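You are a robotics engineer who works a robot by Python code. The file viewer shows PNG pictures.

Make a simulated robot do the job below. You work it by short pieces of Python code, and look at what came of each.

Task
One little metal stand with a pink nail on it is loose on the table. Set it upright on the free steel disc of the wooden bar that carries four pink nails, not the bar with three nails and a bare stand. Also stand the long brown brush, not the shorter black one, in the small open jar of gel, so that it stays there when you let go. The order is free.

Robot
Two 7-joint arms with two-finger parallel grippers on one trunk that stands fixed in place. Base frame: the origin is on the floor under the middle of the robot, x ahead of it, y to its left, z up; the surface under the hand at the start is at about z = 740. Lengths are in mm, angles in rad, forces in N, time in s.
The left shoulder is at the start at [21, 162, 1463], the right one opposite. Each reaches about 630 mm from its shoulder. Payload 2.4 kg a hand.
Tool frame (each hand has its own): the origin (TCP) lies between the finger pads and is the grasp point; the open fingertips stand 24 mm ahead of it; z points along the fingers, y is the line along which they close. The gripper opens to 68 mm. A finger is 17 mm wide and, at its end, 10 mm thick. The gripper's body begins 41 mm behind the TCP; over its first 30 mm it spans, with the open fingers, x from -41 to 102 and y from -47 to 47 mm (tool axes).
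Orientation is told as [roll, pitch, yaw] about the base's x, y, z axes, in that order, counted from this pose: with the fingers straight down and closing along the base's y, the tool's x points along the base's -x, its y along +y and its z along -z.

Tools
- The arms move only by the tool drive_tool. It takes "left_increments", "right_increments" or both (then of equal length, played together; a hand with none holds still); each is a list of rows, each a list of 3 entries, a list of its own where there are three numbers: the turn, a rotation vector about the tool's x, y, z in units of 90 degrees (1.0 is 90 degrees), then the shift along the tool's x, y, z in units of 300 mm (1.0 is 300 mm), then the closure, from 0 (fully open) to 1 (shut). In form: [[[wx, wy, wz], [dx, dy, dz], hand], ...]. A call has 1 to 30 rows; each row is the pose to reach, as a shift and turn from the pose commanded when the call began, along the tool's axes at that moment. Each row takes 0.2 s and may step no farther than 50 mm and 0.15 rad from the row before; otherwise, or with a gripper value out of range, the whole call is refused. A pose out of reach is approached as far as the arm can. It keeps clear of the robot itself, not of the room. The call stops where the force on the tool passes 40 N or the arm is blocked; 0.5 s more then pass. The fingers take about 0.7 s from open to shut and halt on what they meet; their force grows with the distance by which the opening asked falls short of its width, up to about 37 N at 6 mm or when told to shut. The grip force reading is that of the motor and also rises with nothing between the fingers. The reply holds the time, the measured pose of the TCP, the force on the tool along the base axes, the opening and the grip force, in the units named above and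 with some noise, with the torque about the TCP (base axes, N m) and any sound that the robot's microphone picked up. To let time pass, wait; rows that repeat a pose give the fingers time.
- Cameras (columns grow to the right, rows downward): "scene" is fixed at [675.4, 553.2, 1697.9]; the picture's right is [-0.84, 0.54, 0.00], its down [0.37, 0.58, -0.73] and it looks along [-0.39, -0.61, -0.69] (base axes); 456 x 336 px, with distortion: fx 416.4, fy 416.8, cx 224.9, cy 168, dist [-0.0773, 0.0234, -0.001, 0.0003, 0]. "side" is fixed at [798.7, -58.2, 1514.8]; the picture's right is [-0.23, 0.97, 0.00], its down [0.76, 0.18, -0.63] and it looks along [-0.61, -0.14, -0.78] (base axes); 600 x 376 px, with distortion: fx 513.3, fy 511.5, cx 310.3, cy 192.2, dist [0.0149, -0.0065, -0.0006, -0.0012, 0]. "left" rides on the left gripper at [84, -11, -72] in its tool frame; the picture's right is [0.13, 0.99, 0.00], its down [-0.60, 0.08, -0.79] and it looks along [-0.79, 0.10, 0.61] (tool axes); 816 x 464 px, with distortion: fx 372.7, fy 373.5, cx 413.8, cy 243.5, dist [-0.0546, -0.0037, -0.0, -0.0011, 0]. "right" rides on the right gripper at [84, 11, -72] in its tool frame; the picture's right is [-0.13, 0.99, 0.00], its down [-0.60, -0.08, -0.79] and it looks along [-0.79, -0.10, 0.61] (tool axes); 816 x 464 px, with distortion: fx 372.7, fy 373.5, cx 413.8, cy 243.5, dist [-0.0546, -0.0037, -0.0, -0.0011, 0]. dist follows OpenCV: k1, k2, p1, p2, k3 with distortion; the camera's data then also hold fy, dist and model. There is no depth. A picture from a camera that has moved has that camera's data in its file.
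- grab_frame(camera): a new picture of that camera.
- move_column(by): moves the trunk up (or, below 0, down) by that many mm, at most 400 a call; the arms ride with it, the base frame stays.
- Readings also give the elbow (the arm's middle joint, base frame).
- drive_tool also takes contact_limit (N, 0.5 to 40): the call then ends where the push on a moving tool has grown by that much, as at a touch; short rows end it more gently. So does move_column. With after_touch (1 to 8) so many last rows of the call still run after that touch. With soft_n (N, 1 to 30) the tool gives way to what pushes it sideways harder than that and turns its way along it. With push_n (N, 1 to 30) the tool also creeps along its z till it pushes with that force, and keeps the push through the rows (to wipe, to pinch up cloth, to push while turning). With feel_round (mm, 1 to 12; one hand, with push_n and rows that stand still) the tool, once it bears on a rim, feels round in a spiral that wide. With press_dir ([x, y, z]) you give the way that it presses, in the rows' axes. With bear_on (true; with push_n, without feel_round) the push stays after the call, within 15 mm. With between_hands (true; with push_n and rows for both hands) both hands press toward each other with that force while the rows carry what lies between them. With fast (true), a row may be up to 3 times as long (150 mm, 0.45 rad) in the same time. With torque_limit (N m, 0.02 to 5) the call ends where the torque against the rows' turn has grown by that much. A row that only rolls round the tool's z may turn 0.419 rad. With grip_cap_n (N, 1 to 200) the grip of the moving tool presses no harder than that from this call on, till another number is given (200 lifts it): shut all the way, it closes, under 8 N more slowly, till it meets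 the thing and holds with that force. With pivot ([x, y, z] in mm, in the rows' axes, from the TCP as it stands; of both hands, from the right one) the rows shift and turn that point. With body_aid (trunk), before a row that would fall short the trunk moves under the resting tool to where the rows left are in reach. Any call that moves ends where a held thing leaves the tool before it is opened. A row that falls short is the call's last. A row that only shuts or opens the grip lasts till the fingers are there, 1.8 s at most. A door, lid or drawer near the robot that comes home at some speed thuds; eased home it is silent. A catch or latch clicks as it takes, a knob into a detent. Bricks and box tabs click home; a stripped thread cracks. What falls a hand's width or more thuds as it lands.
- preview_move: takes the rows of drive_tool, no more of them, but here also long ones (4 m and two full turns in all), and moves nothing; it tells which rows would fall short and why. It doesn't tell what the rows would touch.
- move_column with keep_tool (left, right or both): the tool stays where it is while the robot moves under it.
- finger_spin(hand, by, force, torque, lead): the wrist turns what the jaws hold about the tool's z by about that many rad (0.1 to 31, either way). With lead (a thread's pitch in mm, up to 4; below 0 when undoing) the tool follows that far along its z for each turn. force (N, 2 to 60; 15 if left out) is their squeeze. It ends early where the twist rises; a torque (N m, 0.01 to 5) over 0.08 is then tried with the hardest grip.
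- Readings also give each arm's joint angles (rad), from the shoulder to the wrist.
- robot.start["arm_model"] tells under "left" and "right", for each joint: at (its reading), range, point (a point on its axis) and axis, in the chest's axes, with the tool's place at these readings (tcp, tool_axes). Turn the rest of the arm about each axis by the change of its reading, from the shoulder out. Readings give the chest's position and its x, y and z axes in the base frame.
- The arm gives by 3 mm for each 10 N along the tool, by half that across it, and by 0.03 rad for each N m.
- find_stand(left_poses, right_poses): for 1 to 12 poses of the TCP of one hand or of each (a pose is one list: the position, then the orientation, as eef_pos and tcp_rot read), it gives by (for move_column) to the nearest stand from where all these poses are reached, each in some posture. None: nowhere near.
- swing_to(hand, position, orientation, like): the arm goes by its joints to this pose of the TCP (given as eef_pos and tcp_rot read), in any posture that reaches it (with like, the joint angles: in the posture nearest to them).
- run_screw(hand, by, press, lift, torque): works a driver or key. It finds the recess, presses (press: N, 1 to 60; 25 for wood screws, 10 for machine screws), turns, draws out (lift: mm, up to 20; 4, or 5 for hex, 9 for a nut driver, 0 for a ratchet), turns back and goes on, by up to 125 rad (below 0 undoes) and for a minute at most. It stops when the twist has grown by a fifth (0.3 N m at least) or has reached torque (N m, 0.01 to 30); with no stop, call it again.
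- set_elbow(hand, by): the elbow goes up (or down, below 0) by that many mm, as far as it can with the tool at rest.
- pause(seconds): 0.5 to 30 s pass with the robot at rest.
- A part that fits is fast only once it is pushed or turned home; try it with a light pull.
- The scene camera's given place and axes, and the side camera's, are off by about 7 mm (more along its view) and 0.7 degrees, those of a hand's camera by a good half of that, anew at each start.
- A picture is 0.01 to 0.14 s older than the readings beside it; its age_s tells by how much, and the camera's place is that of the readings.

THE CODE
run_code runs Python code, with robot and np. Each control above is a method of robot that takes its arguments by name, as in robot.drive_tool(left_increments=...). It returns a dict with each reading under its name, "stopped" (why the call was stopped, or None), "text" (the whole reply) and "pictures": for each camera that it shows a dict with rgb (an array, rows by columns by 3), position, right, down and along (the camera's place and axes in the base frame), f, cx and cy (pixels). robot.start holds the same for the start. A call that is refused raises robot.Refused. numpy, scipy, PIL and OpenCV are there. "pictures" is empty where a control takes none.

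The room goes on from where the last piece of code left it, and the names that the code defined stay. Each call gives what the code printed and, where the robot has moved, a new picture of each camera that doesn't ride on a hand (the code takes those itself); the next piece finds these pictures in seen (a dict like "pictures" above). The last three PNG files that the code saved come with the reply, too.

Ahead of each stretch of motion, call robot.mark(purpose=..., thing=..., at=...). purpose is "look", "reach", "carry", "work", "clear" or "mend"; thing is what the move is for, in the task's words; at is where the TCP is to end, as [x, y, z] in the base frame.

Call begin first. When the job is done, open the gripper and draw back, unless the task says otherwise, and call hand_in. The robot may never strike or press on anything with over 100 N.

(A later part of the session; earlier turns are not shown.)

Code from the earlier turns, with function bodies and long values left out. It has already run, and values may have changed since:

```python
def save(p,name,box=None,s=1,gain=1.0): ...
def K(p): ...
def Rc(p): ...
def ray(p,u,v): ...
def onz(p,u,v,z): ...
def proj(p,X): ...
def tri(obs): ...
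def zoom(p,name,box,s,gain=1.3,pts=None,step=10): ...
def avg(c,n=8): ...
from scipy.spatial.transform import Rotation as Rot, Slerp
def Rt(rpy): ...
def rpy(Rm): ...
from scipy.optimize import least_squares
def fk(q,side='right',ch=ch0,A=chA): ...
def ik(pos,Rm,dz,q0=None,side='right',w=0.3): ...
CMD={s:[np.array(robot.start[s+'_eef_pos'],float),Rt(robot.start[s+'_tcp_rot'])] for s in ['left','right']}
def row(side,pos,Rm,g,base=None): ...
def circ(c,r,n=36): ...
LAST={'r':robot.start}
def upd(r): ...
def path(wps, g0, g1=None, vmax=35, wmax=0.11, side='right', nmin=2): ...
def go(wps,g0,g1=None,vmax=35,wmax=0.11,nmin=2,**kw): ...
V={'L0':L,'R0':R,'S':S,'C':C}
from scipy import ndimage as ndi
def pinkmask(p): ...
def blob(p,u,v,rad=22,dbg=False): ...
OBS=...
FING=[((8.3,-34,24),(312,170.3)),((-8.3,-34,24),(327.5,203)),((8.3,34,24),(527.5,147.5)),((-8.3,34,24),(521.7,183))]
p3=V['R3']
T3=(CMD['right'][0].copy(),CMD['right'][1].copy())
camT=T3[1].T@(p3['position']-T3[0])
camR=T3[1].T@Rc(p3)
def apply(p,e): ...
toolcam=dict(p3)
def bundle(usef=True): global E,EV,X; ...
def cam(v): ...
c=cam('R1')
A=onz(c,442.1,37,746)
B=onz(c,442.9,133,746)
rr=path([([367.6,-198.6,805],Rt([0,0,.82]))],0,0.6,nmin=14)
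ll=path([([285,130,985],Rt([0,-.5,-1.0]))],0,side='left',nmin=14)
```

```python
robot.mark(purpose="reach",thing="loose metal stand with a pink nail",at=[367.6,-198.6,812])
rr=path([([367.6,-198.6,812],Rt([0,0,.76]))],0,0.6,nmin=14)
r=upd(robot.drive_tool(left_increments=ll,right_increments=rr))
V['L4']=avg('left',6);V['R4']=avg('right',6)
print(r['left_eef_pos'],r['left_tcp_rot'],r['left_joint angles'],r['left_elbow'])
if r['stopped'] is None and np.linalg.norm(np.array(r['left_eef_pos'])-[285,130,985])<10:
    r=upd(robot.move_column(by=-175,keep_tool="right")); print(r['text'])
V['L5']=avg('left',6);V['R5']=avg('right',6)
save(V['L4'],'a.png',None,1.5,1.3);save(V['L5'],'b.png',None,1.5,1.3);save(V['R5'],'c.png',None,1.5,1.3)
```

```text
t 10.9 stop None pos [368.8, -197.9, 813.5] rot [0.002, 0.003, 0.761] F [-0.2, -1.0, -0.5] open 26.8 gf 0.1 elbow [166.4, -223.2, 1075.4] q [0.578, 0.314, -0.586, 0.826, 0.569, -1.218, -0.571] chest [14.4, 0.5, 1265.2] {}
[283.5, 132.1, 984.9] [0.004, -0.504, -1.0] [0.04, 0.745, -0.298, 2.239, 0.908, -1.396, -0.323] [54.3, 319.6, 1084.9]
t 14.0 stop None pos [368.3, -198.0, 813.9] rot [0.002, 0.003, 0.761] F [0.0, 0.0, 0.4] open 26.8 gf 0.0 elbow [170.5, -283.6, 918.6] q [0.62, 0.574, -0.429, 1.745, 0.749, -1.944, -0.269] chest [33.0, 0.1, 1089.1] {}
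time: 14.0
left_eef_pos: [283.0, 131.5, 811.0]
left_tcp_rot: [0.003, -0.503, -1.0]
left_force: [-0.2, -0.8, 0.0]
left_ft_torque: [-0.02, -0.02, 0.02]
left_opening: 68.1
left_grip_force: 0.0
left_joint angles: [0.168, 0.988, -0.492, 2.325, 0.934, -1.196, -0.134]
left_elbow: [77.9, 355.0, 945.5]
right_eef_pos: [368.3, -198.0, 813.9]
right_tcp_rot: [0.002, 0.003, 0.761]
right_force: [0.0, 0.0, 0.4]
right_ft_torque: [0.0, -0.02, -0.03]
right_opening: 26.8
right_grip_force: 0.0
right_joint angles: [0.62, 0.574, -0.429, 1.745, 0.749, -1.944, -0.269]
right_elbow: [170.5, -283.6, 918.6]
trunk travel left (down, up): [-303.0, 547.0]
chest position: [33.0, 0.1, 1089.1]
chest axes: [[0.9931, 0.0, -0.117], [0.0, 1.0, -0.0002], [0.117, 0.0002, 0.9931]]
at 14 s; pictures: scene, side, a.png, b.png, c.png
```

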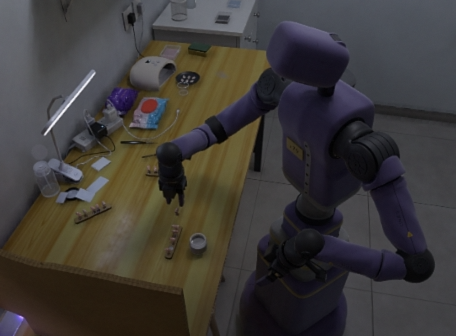

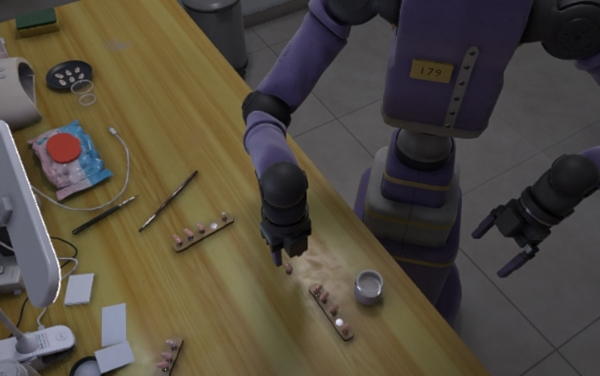

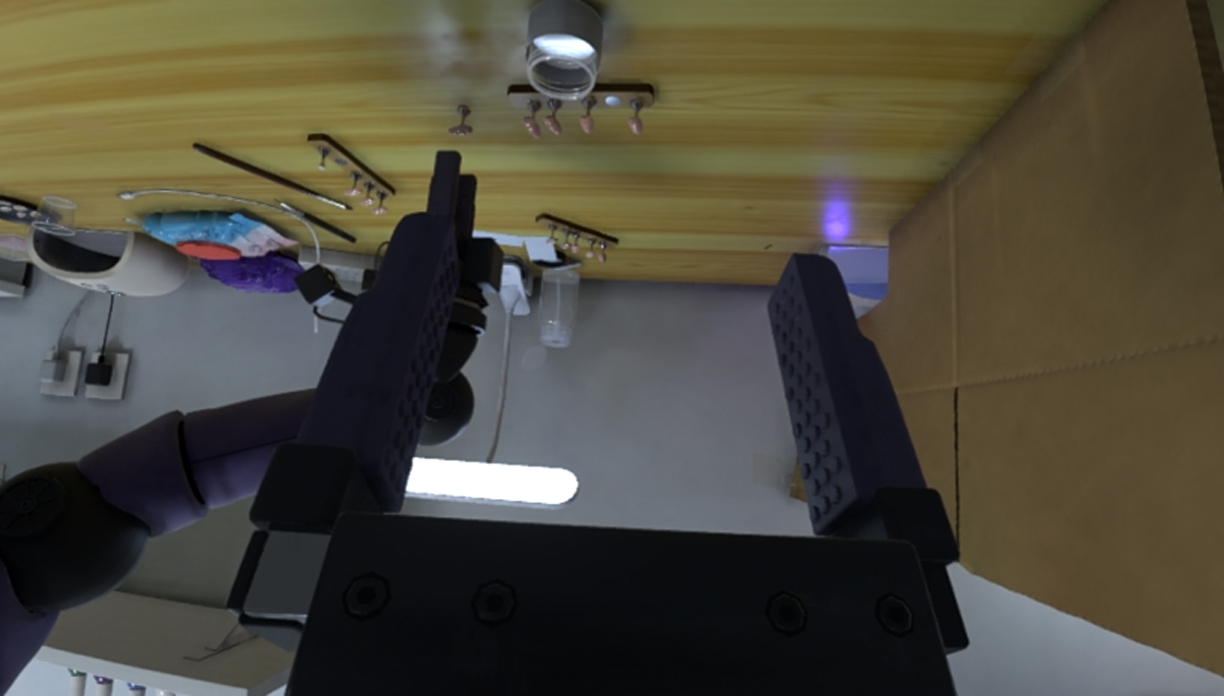

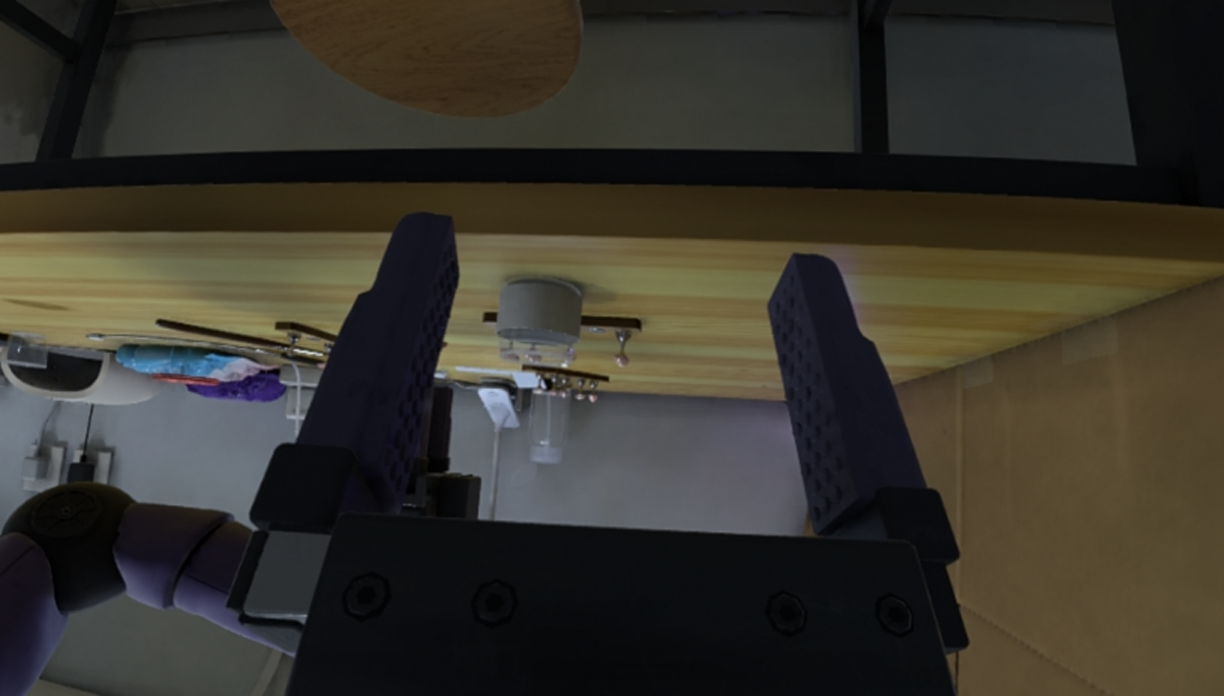

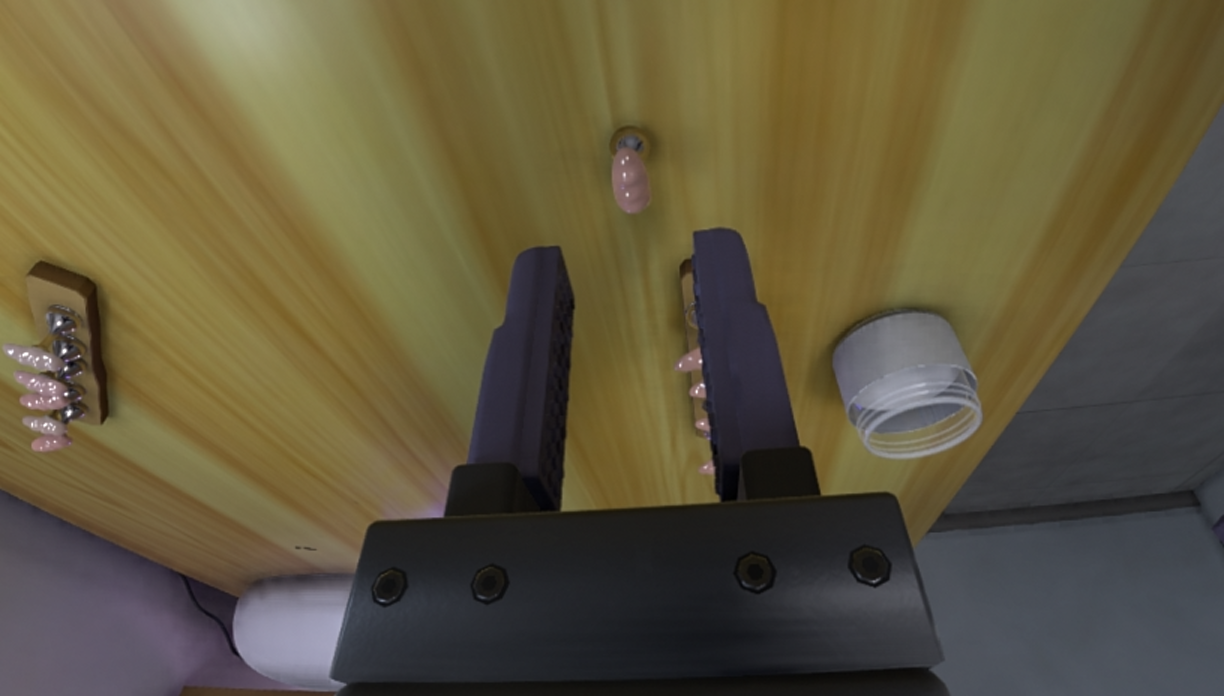

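```python
ns=['base','nail','disc','n1','n2','n3','n5','jar','brushtip','brushend','m1','m5']
for v in ['R5','L4','L5']: print(v,{n:proj(cam(v),X[n]) for n in ns})
zoom(V['R5'],'a.png',(360,70,480,215),7,1.6,proj(cam('R5'),[X[n] for n in ns]))
zoom(V['L4'],'b.png',(280,20,445,130),8,1.8,proj(cam('L4'),[X[n] for n in ns]))
zoom(V['L5'],'c.png',(310,175,440,260),10,1.8,proj(cam('L5'),[X[n] for n in ns]))
```

```text
R5 {'base': array([415.4 ,  98.72]), 'nail': array([416.05, 124.64]), 'disc': array([474.41, 271.03]), 'n1': array([468.15, 238.38]), 'n2': array([474.81, 256.98]), 'n3': array([477.36, 282.05]), 'n5': array([475.8, 310.9]), 'jar': array([611.51, 287.44]), 'brushtip': array([69102882.36, 52475372.34]), 'brushend': array([393.98, 201.19]), 'm1': array([ 20.35, 240.85]), 'm5': array([ 32.1 , 297.13])}
L4 {'base': array([309.4 ,  73.35]), 'nail': array([307.36,  87.09]), 'disc': array([408.63,  67.37]), 'n1': array([354.83,  84.93]), 'n2': array([368.8 ,  83.33]), 'n3': array([391.45,  82.84]), 'n5': array([423.81,  84.12]), 'jar': array([374.,  52.]), 'brushtip': array([234.69, 140.21]), 'brushend': array([128.  ,  97.68]), 'm1': array([367.5, 160.7]), 'm5': array([401.43, 172.2 ])}
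L5 {'base': array([290.8 , 211.88]), 'nail': array([288.61, 227.89]), 'disc': array([396.39, 218.46]), 'n1': array([338.58, 234.82]), 'n2': array([353.45, 234.97]), 'n3': array([377.75, 235.98]), 'n5': array([412.62, 238.34]), 'jar': array([355.6 , 236.38]), 'brushtip': array([218.9 , 236.18]), 'brushend': array([101.99, 214.14]), 'm1': array([357.65, 259.22]), 'm5': array([393.61, 264.4 ])}
at 14 s; pictures: a.png, b.png, c.png
```

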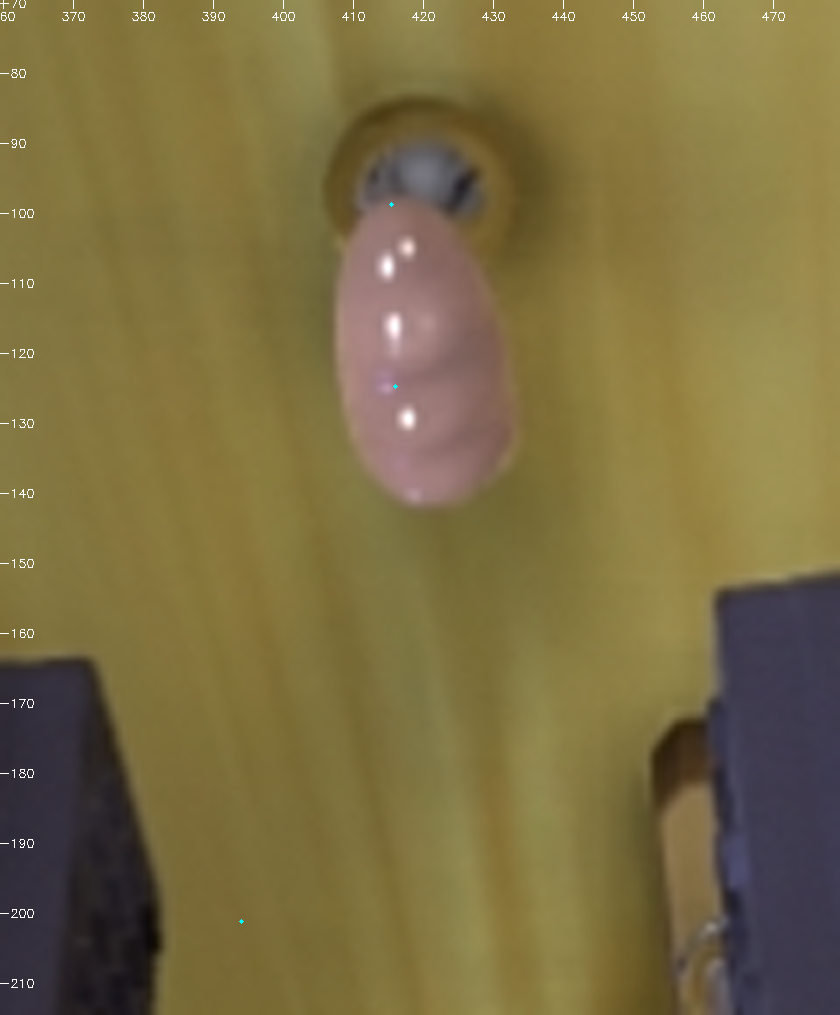

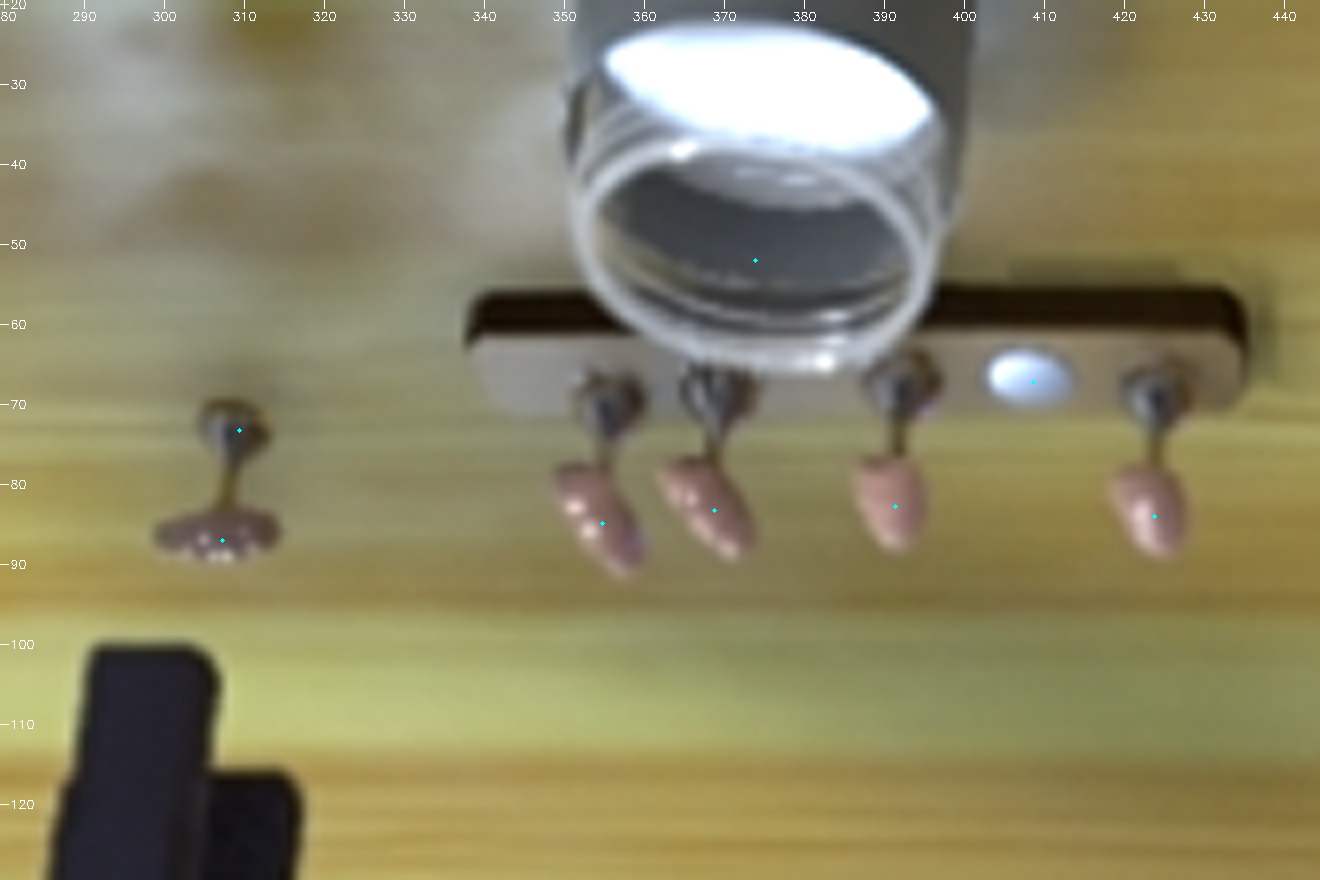

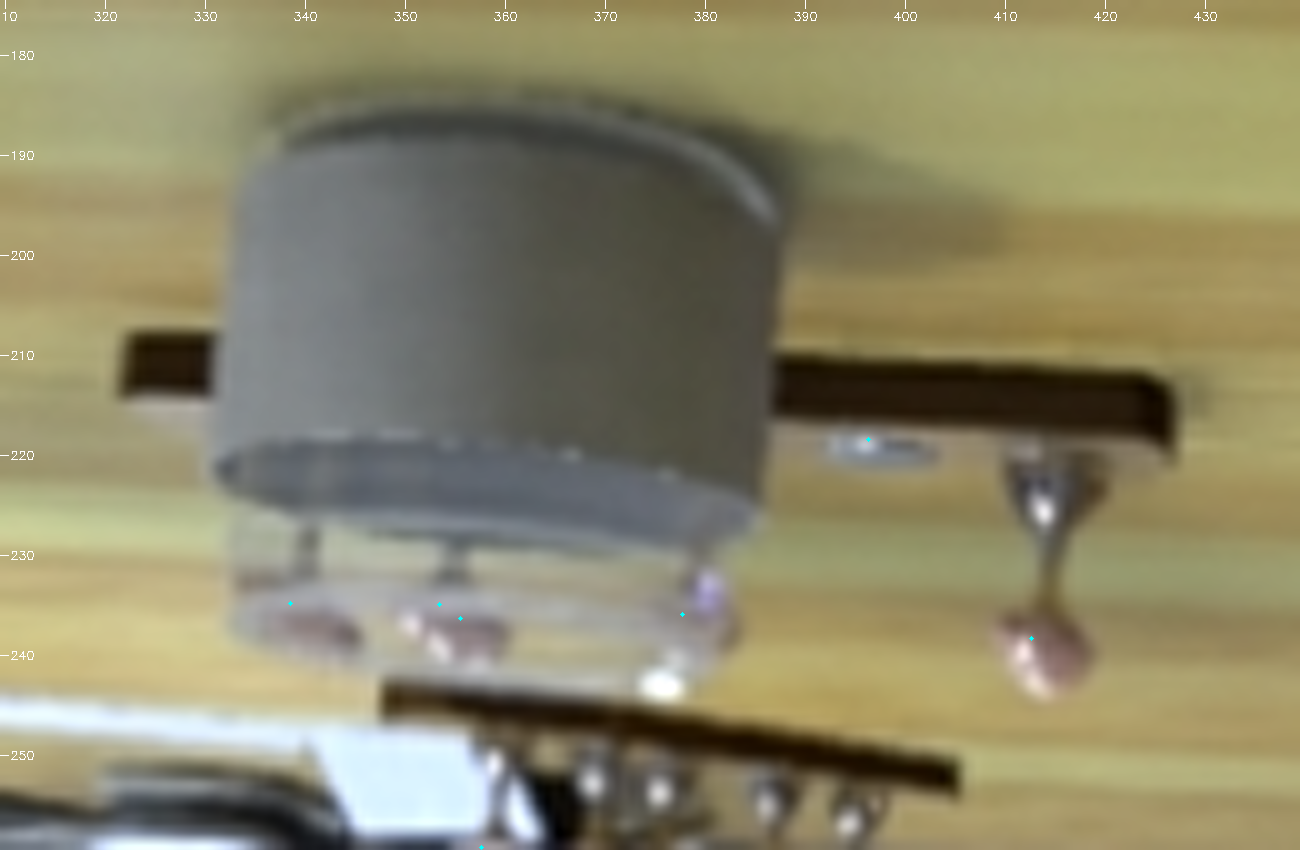

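```python
for n,v,uv in [('base','R5',(419.6,96.7)),('nail','R5',(420.3,120.3)),('base','L4',(308.8,72.8)),('nail','L4',(306.7,86.2)),('disc','L4',(408.1,66.6)),('n1','L4',(354.5,84.2)),('n2','L4',(367.9,82.7)),('n3','L4',(390.9,82.2)),('n5','L4',(423.2,83.3)),('jar','L4',(373.6,51.3)),('disc','L5',(397.8,219.3)),('n5','L5',(413.8,239.6)),('jar','L5',(357,238))]:
    OBS[n][v]=uv
FING+=[((8.3,-13.4,24),(372.7,163.7)),((-8.3,-13.4,24),(382.7,199)),((8.3,13.4,24),(461.7,154))]
import inspect
def bundle(usef=True,sp=.8,sr=.002):
    global E,EV,X
    names=list(OBS); views=sorted({v for o in OBS.values() for v in o}); hv=[v for v in views if v[0] in 'LR']
    X0=[tri([(V[v],*uv) for v,uv in OBS[n].items()])[0] for n in names]
    def unpack(x):
        E=dict(zip('LRSC',x[:24].reshape(4,6))); EV=dict(zip(hv,x[24:24+6*len(hv)].reshape(-1,6))); X=dict(zip(names,x[24+6*len(hv):].reshape(-1,3))); return E,EV,X
    def f(x):
        E,EV,X=unpack(x); res=[]
        for v in views:
            c=apply(V[v],E[v[0]]+EV.get(v,0)); ns=[n for n in names if v in OBS[n]]
            res+=list(((np.atleast_2d(proj(c,[X[n] for n in ns]))-[OBS[n][v] for n in ns])/0.5).ravel())
        if usef: res+=list(((proj(apply(toolcam,E['R']),[a for a,b in FING])-[b for a,b in FING])/2.).ravel())
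        for k in 'LR': res+=list(E[k]/np.r_[[2.5]*3,[.006]*3])
        for k in 'SC': res+=list(E[k]/np.r_[5,5,8,[.01]*3])
        for v in hv: res+=list(EV[v]/np.r_[[sp]*3,[sr]*3])
        return np.array(res)
    s=least_squares(f,np.r_[np.zeros(24+6*len(hv)),np.ravel(X0)],loss='soft_l1',x_scale='jac')
    E,EV,X=unpack(s.x); print('rms',np.sqrt(np.mean(s.fun**2)))
    for k in E: print(k,E[k][:3],np.degrees(E[k][3:]))
    for k in EV: print(k,Rc(V[k])@EV[k][:3],np.degrees(EV[k][3:]))
    for n in X: print(n,X[n])
    print('fing',proj(apply(toolcam,E['R']),[a for a,b in FING])-[b for a,b in FING])
bundle()
def truetool(c):
    tc=apply(toolcam,E['R']); Rm=Rc(c)@Rc(tc).T; return c['position']-Rm@tc['position'],Rm
tp,tR=truetool(cam('R5')); print(tp,rpy(tR),CMD['right'][0])
for n in ['base','nail']: print(n,tR.T@(X[n]-tp))
print(CMD['right'][1].T@(V['R5']['position']-CMD['right'][0]))
```

```text
rms 0.46489185198247746
L [-1.21 -2.18  4.94] [-0.22  0.16 -0.07]
R [-0.94 -2.69  0.57] [-0.07  0.14  0.18]
S [-0.04 -1.11  4.25] [0.18 0.13 0.07]
C [-1.84  1.12  5.14] [-0.71  0.06  0.49]
L0 [0.5  0.09 0.24] [-0.1   0.03 -0.03]
L3 [-0.23  0.25 -0.34] [0.04 0.03 0.03]
L4 [0.09 0.06 0.24] [-0.04  0.02 -0.  ]
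L5 [-0.6  -0.32 -0.54] [ 0.07 -0.08  0.  ]
R0 [-0.41  0.01 -0.43] [ 0.09 -0.01 -0.03]
R1 [0.02 0.74 0.24] [-0.07  0.12 -0.01]
R3 [-0.18 -0.48  0.22] [-0.02 -0.05  0.07]
R5 [ 0.85 -0.5   0.45] [-0.01 -0.03 -0.01]
disc [441.8  -94.79 744.85]
disc2 [ 309.57 -353.91  746.39]
base [ 367.36 -197.7   737.91]
nail [ 367.02 -197.94  756.22]
jar [374.92 -59.39 778.26]
brushtip [ 350.25 -482.22  742.05]
brushend [ 187.12 -433.24  741.94]
n1 [ 400.92 -140.59  764.54]
n2 [ 410.73 -126.65  764.62]
n3 [ 428.73 -107.51  764.53]
n5 [455.68 -83.09 764.94]
baretop [ 291.56 -338.8   764.77]
m1 [ 540.92 -334.26  765.28]
m2 [ 560.49 -333.47  765.23]
m3 [ 575.3  -333.94  765.2 ]
m4 [ 599.35 -335.8   765.65]
m5 [ 617.96 -335.59  765.2 ]
barend [ 385.26 -151.29  744.27]
fing [[ 0.3  -1.13]
 [ 0.54  1.3 ]
 [-1.02 -0.72]
 [-0.24  2.96]
 [ 1.91 -1.37]
 [ 1.88 -0.21]
 [-2.39 -0.54]]
[ 366.91 -198.97  813.16] [0.   0.   0.76] [ 368.3 -198.   813.9]
base [-1.26  0.54 75.26]
nail [-0.84  0.62 56.95]
[ 84.78  10.95 -69.32]
at 14 s; pictures: none, as the robot has not moved
```

```python
TP={'L0':([225.5,-1.3,1090.0],[0.001,0.002,-0.001]),'R0':([221.1,-240.9,1045.1],[-0.001,0,0.001]),'R1':([347.9,-219.9,1044.6],[-0.003,0,0.851]),
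'R2':([346.2,-218.2,865.2],[-0.001,0,0.851]),'L2':([226.6,-0.5,910.2],[0.001,0.002,-0.001]),'R3':([345.9,-218.4,865.5],[-0.001,0,0.851]),'L3':([226.5,-2.4,909.6],[0.001,0.002,-0.001]),
'R4':([368.8,-197.9,813.5],[0.002,0.003,0.761]),'L4':([283.5,132.1,984.9],[0.004,-0.504,-1.0]),'R5':([368.3,-198.0,813.9],[0.002,0.003,0.761]),'L5':([283.0,131.5,811.0],[0.003,-0.503,-1.0])}
for k in sorted(TP):
    p,o=TP[k];Rm=Rt(o); ref=V[k[0]+'0']; R00=Rt(TP[k[0]+'0'][1]).T@Rc(ref)
    print(k,Rm.T@(V[k]['position']-p),np.degrees(Rot.from_matrix(Rm.T@Rc(V[k])@R00.T).as_rotvec()))
VG=dict(V)
MT={k:(np.array([84,11*s,-72.]),Rt(TP[k+'0'][1]).T@Rc(V[k+'0'])) for k,s in [('L',-1),('R',1)]}
def fromtcp(p,k,pos,o):
    q=dict(p);Rm=Rt(o);q['position']=np.array(pos)+Rm@MT[k][0];q['right'],q['down'],q['along']=(Rm@MT[k][1]).T;return q
for k in TP: V[k]=fromtcp(VG[k],k[0],*TP[k])
toolcam['position']=MT['R'][0];toolcam['right'],toolcam['down'],toolcam['along']=MT['R'][1].T
bundle()
tp,tR=truetool(cam('R5')); print(tp,rpy(tR),CMD['right'][0])
for n in ['base','nail']: print(n,tR.T@(X[n]-tp))
print(blob(V['R4'],420,120,35),blob(V['R5'],420,120,35),blob(V['R2'],420,110,30),blob(V['R3'],420,110,30))
```

```text
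L0 [ 83.73 -11.51 -69.34] [0. 0. 0.]
L2 [ 85.13 -12.82 -69.54] [-0.05 -0.07 -0.06]
L3 [ 83.93  -9.91 -70.44] [-0.07 -0.04 -0.04]
L4 [ 84.93 -11.04 -70.52] [0.13 0.01 0.11]
L5 [ 84.31  -9.8  -70.16] [ 0.12  0.12 -0.1 ]
R0 [ 82.49   9.91 -71.21] [0. 0. 0.]
R1 [ 84.3    9.93 -71.03] [-0.   -0.1   0.14]
R2 [ 83.55   9.67 -70.71] [-0.11  0.08  0.16]
R3 [ 82.71   9.47 -70.71] [ 0.04 -0.02  0.02]
R4 [ 85.38   9.31 -69.43] [ 0.01 -0.1   0.08]
R5 [ 84.78  10.95 -69.32] [ 0.06 -0.14  0.14]
rms 0.4771797596194888
L [-1.11 -2.52  6.95] [-0.15  0.1  -0.28]
R [-2.39 -2.92  1.94] [-0.2   0.17  0.17]
S [-0.09 -1.38  5.42] [0.22 0.1  0.02]
C [-2.76  0.99  8.17] [-0.65  0.05  0.37]
L0 [ 0.38 -0.09  0.04] [-0.05  0.01 -0.02]
L3 [-0.06  0.46 -0.24] [0.01 0.06 0.02]
L4 [-0.25 -0.08  0.23] [-0.03 -0.04 -0.02]
L5 [-0.19 -0.02 -0.49] [ 0.06 -0.01  0.  ]
R0 [-0.07  0.08 -0.16] [ 0.02  0.01 -0.02]
R1 [-0.24  0.49  0.37] [-0.03  0.07  0.03]
R3 [ 0.63 -0.21  0.43] [-0.07 -0.04  0.02]
R5 [-0.13 -0.5  -0.09] [ 0.04 -0.02 -0.01]
disc [441.51 -95.31 746.77]
disc2 [ 309.92 -353.78  748.22]
base [ 367.45 -198.02  740.22]
nail [ 367.16 -198.24  758.36]
jar [374.89 -60.1  780.05]
brushtip [ 350.62 -481.69  743.9 ]
brushend [ 188.19 -432.84  744.24]
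n1 [ 400.89 -141.02  766.45]
n2 [ 410.65 -127.1   766.5 ]
n3 [ 428.55 -107.98  766.38]
n5 [455.34 -83.6  766.78]
baretop [ 291.9  -338.74  766.48]
m1 [ 540.7  -333.49  766.86]
m2 [ 560.16 -332.67  766.87]
m3 [ 574.9  -333.11  766.87]
m4 [ 598.85 -334.92  767.33]
m5 [ 617.33 -334.67  766.94]
barend [ 385.23 -151.77  746.38]
fing [[ 0.62 -1.13]
 [ 0.75  1.1 ]
 [-1.67 -0.57]
 [-0.87  2.86]
 [ 1.98 -1.33]
 [ 1.87 -0.38]
 [-2.71 -0.44]]
[ 368.15 -198.55  813.76] [0.   0.   0.76] [ 368.3 -198.   813.9]
base [-0.13  0.74 73.54]
nail [ 0.3   0.81 55.4 ]
(np.float64(419.91683778234085), np.float64(116.57597535934292), 974) (np.float64(419.57664233576645), np.float64(117.39624608967674), 959) (np.float64(419.05802707930366), np.float64(108.22243713733076), 517) (np.float64(420.29847908745245), np.float64(108.26045627376426), 526)
at 14 s; pictures: none, as the robot has not moved
```

```python
def shot(name,n=4):
    side={'R':'right','L':'left'}[name[0]]; r=LAST['r']
    VG[name]=avg(side,n); TP[name]=(r[side+'_eef_pos'],r[side+'_tcp_rot']); V[name]=fromtcp(VG[name],name[0],*TP[name]); return V[name]
robot.mark(purpose="reach",thing="loose metal stand with a pink nail",at=[367.8,-197.4,765])
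r=go([([367.8,-197.4,765.2],Rt([0,0,.76]))],0.6,vmax=6,contact_limit=3)
shot('R6');shot('L6')
zoom(V['R6'],'a.png',(340,120,510,270),7,1.8,proj(cam('R6'),[X['base'],X['nail']]))
tc=apply(toolcam,E['R']);print(proj(tc,[[0,0,25],[0,0,7]]))
```

```text
t 16.5 stop None pos [368.6, -196.2, 765.1] rot [0.004, 0.003, 0.76] F [0.7, -0.6, 0.2] open 26.8 gf 0.0 elbow [160.8, -290.9, 920.4] q [0.607, 0.616, -0.59, 1.618, 0.768, -1.716, -0.253] chest [32.8, -0.6, 1089.6] {}
[[419.44 175.39]
 [420.27 215.81]]
at 17 s; pictures: scene, side, a.png
```

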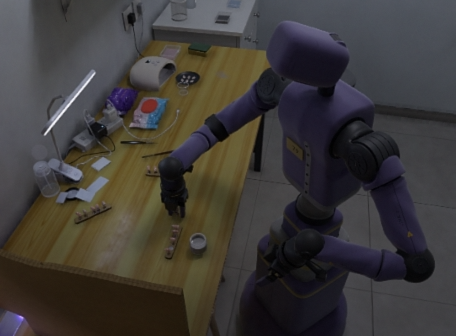

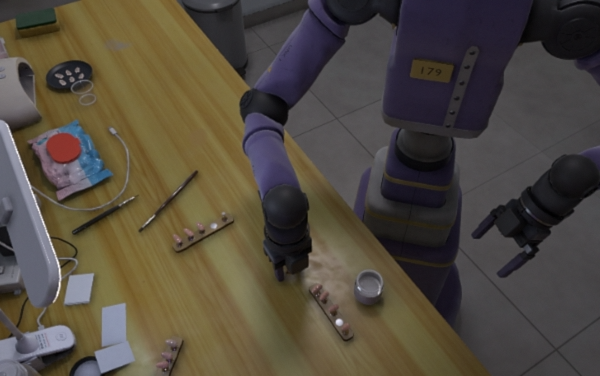

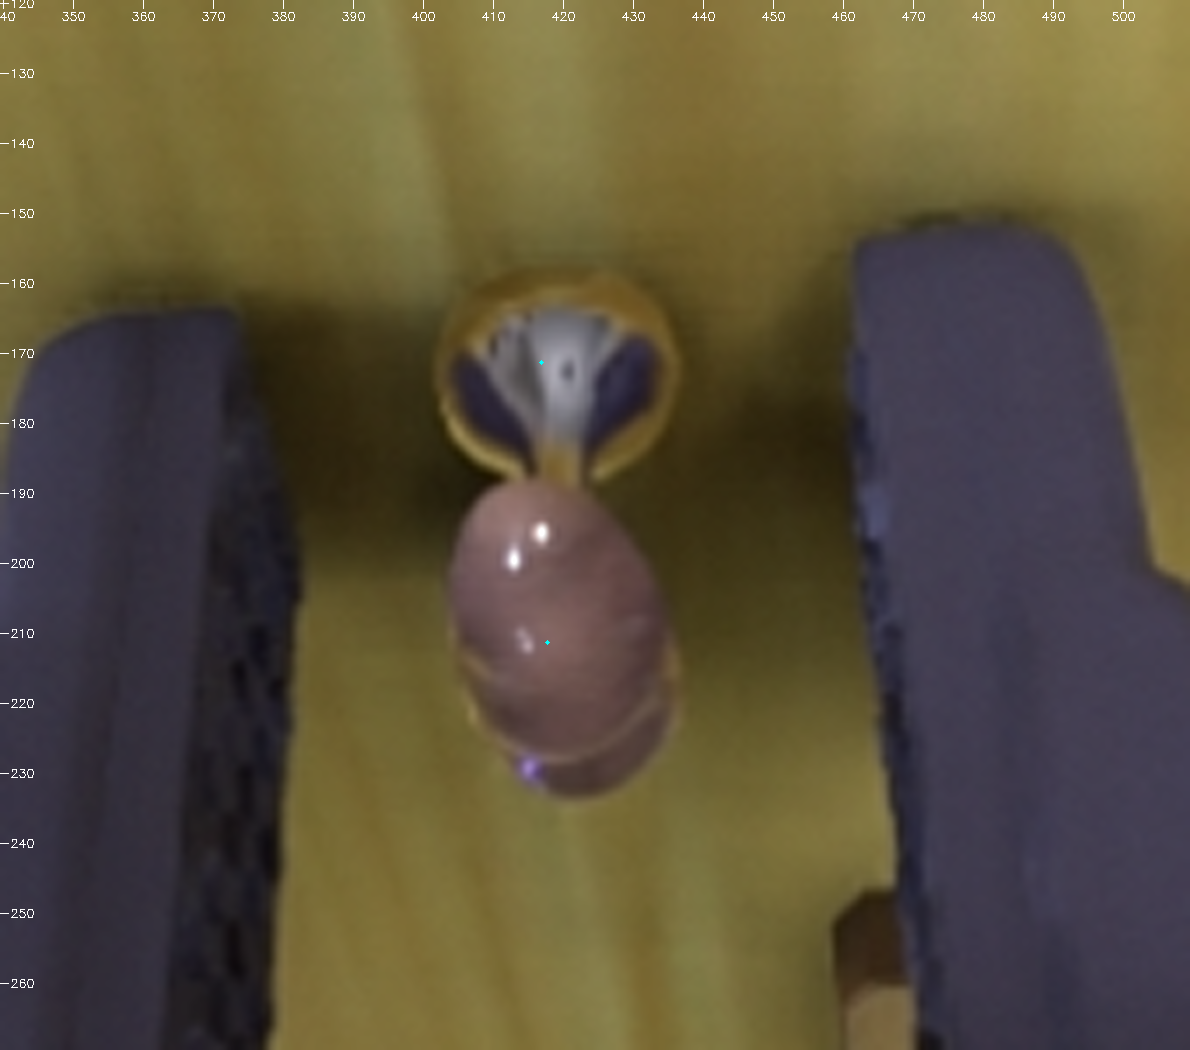

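```python
robot.mark(purpose="reach",thing="loose metal stand with a pink nail",at=[368,-197,765])
r=upd(robot.drive_tool(right_increments=[[[0,0,0],[0,0,0],1.0]],grip_cap_n=7))
shot('R7')
zoom(V['R7'],'a.png',(340,120,510,270),7,2.2,proj(tc,[[0,0,25],[0,0,7]]))
```

```text
t 18.1 stop None pos [368.0, -198.0, 764.1] rot [0.001, -0.005, 0.759] F [0.6, 0.7, -0.2] open 10.2 gf 6.5 elbow [160.9, -288.5, 921.5] q [0.602, 0.621, -0.586, 1.625, 0.768, -1.712, -0.253] chest [32.8, -0.6, 1089.6] {}
at 18 s; pictures: scene, side, a.png
```

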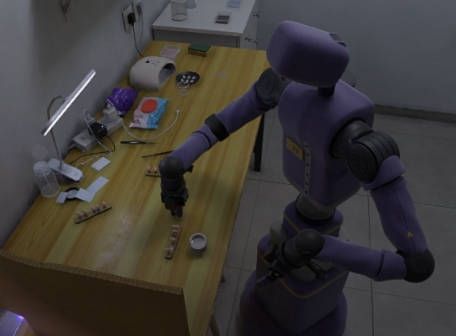

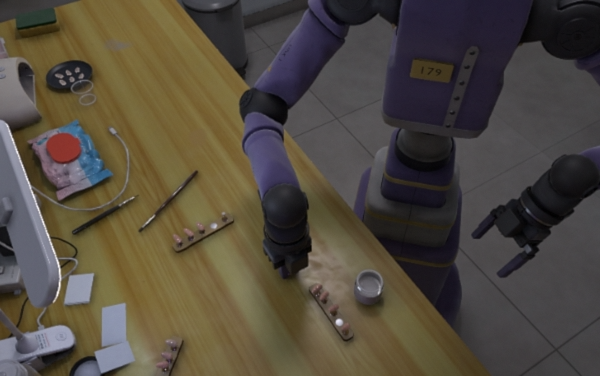

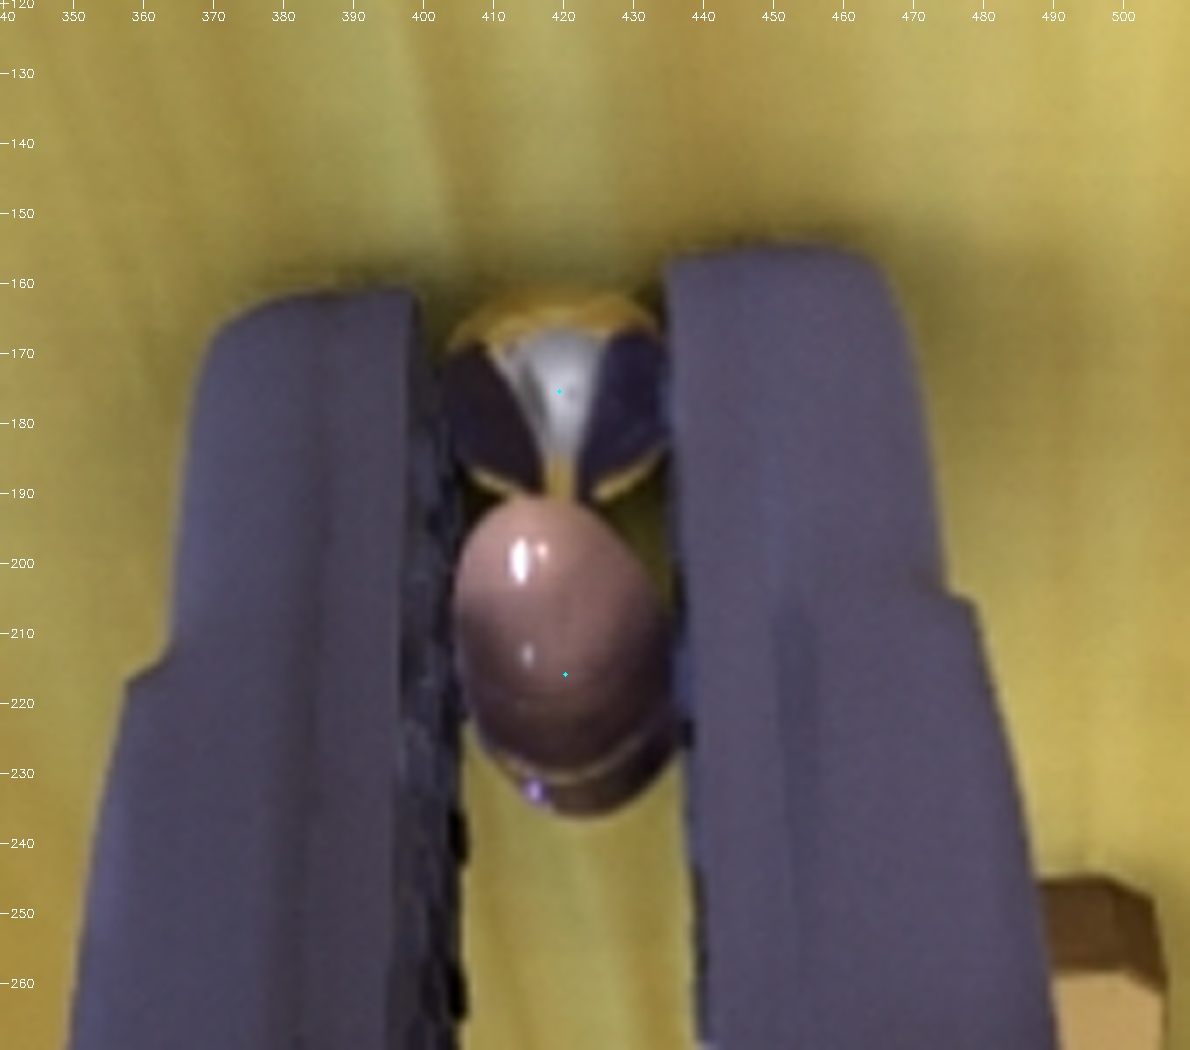

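```python
robot.mark(purpose="carry",thing="metal stand with a pink nail, to the free steel disc",at=[441.8,-95.1,801])
r=go([([370,-195,798],Rt([0,0,.76])),([400,-153,812],Rt([0,0,.77])),([436,-103,809],Rt([0,0,.78])),([441.8,-95.1,801],Rt([0,0,.78]))],1.0,vmax=14)
shot('R8');shot('L8');V['S8']=avg('side');
ns=['disc','n1','n2','n3','n5']
zoom(V['R8'],'a.png',(340,20,510,250),5,1.8,proj(cam('R8'),[X[n] for n in ns]))
zoom(V['L8'],'b.png',(350,200,440,290),11,2,proj(cam('L5'),[X[n] for n in ns]+[X['disc']+[0,0,h] for h in (10,20,30,40,50)]))
```

```text
t 21.5 stop None pos [441.5, -92.8, 803.0] rot [0.001, 0.007, 0.778] F [-0.6, -0.3, 0.5] open 10.2 gf 6.3 elbow [244.8, -198.9, 954.1] q [1.005, 0.236, -0.789, 1.157, 0.726, -1.735, -0.202] chest [33.4, 1.2, 1089.3] {}
at 22 s; pictures: scene, side, a.png, b.png
```

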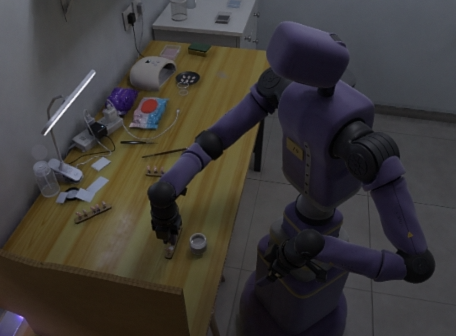

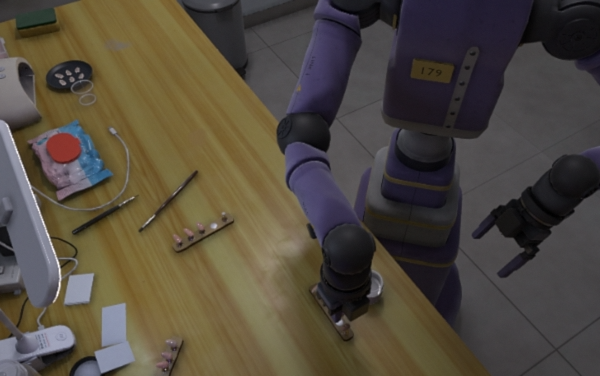

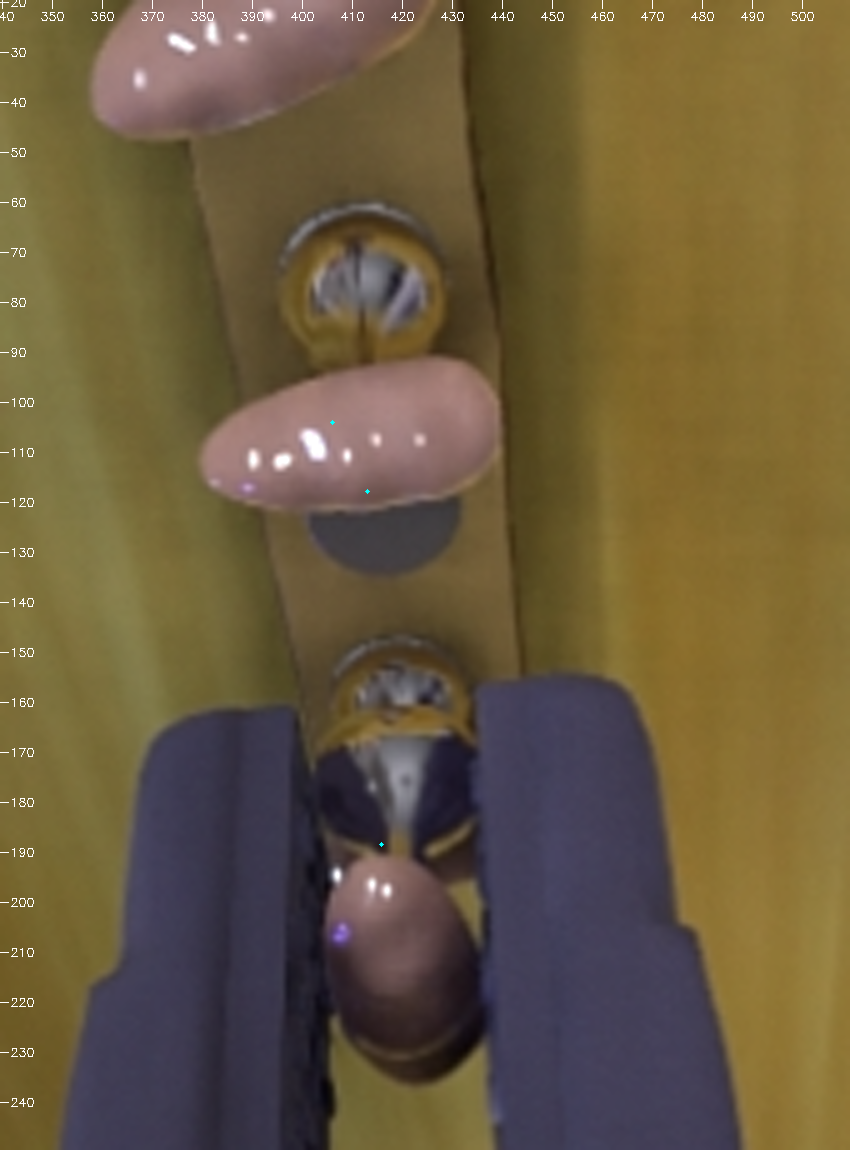

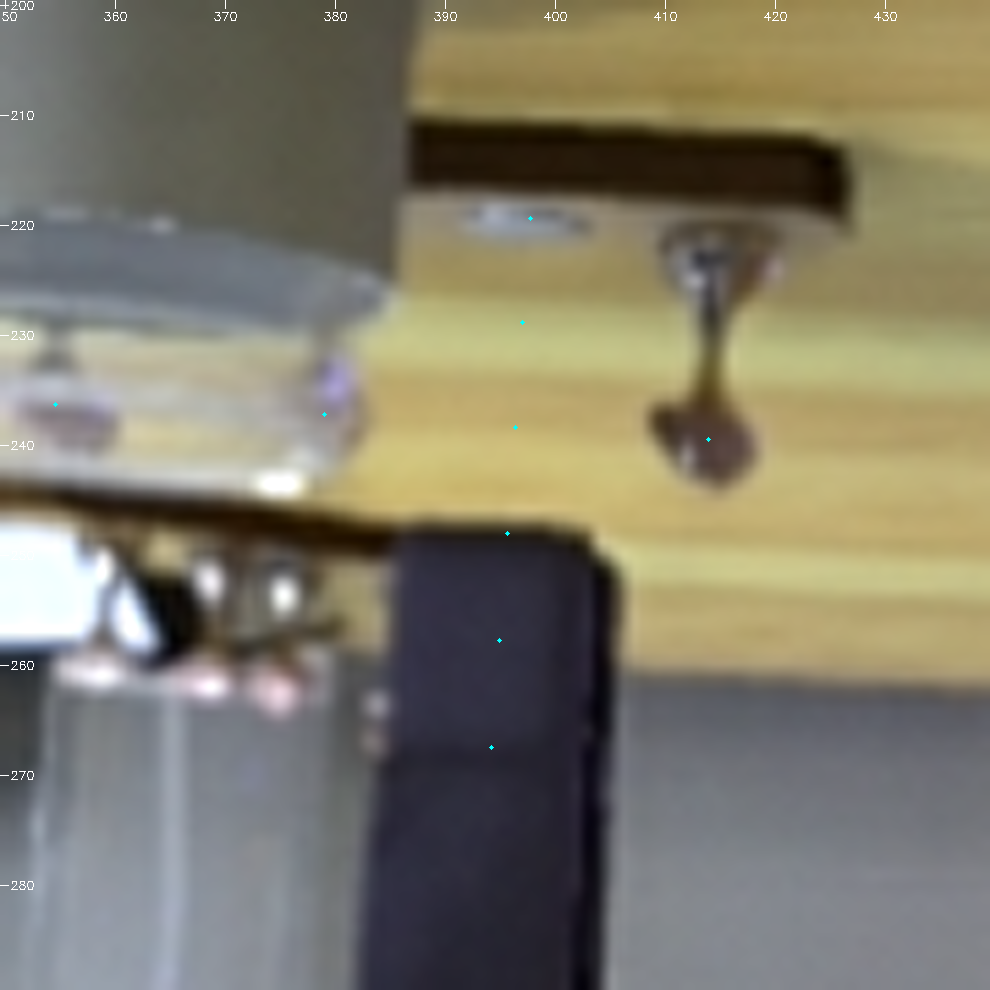

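```python
def fitcirc(c,uv,z):
    p=np.array([onz(c,u,v,z)[:2] for u,v in uv])
    s=least_squares(lambda x:np.linalg.norm(p-x[:2],axis=1)-x[2],np.r_[p.mean(0),5]);return s.x
duv=[(401.2,122.3),(404,128.8),(409.5,133.2),(416.5,134.6),(423.5,133),(429,128.3),(431.5,120)]
for z in [54,55,56,57]: print(z,fitcirc(tc,duv,z))
print('base',[onz(tc,419.6,176.3,z) for z in (23.5,24,24.5,25)])
print('nail ends',onz(tc,417,190.5,6),onz(tc,422,236.3,8))
print('n3 far edge',onz(tc,412,121.5,37),onz(tc,390,120.3,37))
OBS['disc']['R8']=(416.3,120.3);OBS['n3']['R8']=(410.5,106.3);OBS['base']['R6']=(419.2,173.3);OBS['nail']['R6']=(420,210.7)
bundle(); tc=apply(toolcam,E['R'])
tp,tR=truetool(cam('R8')); print(tp,rpy(tR),CMD['right'][0])
for n in ['disc','n3','n5']: print(n,tR.T@(X[n]-tp))
tp,tR=truetool(cam('R6'));print('base R6',tR.T@(X['base']-tp),tp)
```

```text
54 [ 0.92 -0.64  5.76]
55 [ 0.24 -0.72  5.81]
56 [-0.45 -0.8   5.86]
57 [-1.13 -0.87  5.91]
base [array([ 0.95,  0.14, 23.5 ]), array([ 0.5,  0.1, 24. ]), array([ 0.04,  0.05, 24.5 ]), array([-0.41,  0.01, 25.  ])]
nail ends [11.72  0.43  6.  ] [-11.26  -0.72   8.  ]
n3 far edge [12.87 -0.76 37.  ] [14.28 -7.82 37.  ]
rms 0.4860589644174859
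L [-0.81 -2.48  6.62] [-0.16  0.14 -0.24]
R [-2.77 -2.95  1.8 ] [-0.23  0.3   0.21]
S [ 0.31 -1.48  4.8 ] [ 0.2   0.11 -0.08]
C [-2.23  0.8   7.64] [-0.68  0.04  0.31]
L0 [ 0.41 -0.02  0.1 ] [-0.07  0.02 -0.02]
L3 [ 0.01  0.62 -0.27] [0.01 0.08 0.02]
L4 [-0.38 -0.08  0.17] [-0.02 -0.06 -0.02]
L5 [-0.23 -0.03 -0.51] [ 0.06 -0.02  0.  ]
R0 [-0.15  0.06 -0.21] [ 0.04  0.   -0.02]
R1 [-0.1   0.57  0.48] [-0.06  0.06  0.03]
R3 [0.67 0.08 0.46] [-0.08 -0.02  0.01]
R5 [-0.19 -0.1  -0.08] [0.02 0.   0.  ]
R6 [-0.09 -0.31  0.2 ] [ 0.02 -0.01 -0.  ]
R8 [ 0.17 -0.56 -0.15] [ 0.02 -0.02 -0.01]
disc [441.58 -94.4  746.89]
disc2 [ 310.13 -353.3   747.84]
base [ 367.56 -197.31  740.21]
nail [ 367.28 -197.64  757.88]
jar [374.86 -59.27 780.1 ]
brushtip [ 351.03 -481.21  743.36]
brushend [ 188.39 -432.56  743.74]
n1 [ 400.95 -140.26  766.37]
n2 [ 410.69 -126.31  766.47]
n3 [ 428.48 -107.11  766.37]
n5 [455.33 -82.72 766.86]
baretop [ 292.08 -338.31  766.11]
m1 [ 540.98 -332.76  766.57]
m2 [ 560.45 -331.91  766.56]
m3 [ 575.2  -332.33  766.54]
m4 [ 599.15 -334.11  766.99]
m5 [ 617.65 -333.82  766.59]
barend [ 385.26 -151.02  746.28]
fing [[ 0.86 -1.12]
 [ 0.9   1.08]
 [-1.63 -0.54]
 [-0.9   2.8 ]
 [ 2.23 -1.32]
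 [ 2.02 -0.42]
 [-2.54 -0.42]]
[441.67 -93.39 802.83] [0.   0.01 0.78] [441.5 -92.8 803. ]
disc [ 0.36 -0.7  55.94]
n3 [18.75 -0.54 36.59]
n5 [-17.48  -2.01  35.84]
base R6 [ 1.13 -0.01 25.07] [ 368.5  -196.54  765.28]
at 22 s; pictures: none, as the robot has not moved
```

```python
robot.mark(purpose="carry",thing="metal stand with a pink nail, onto the free steel disc",at=[442,-93.6,772])
p=CMD['right'][0]
r=go([(p+[0.4,-0.1,-27.5],CMD['right'][1])],1.0,vmax=4,contact_limit=2.5)
shot('R9');shot('L9')
zoom(V['R9'],'a.png',(340,60,510,260),5,2,proj(cam('R9'),[X[n] for n in ns]))
zoom(V['L9'],'b.png',(350,200,440,290),11,2,proj(cam('L5'),[X[n] for n in ns]+[X['disc']+[0,0,h] for h in (10,20,30,40,50)]))
```

```text
t 23.8 stop None pos [444.9, -94.0, 774.1] rot [0.001, 0.007, 0.778] F [-0.2, 0.7, 0.9] open 10.2 gf 6.4 elbow [240.1, -196.4, 949.0] q [0.979, 0.213, -0.806, 1.061, 0.7, -1.637, -0.239] chest [33.5, 1.3, 1089.3] {}
at 24 s; pictures: scene, side, a.png, b.png
```

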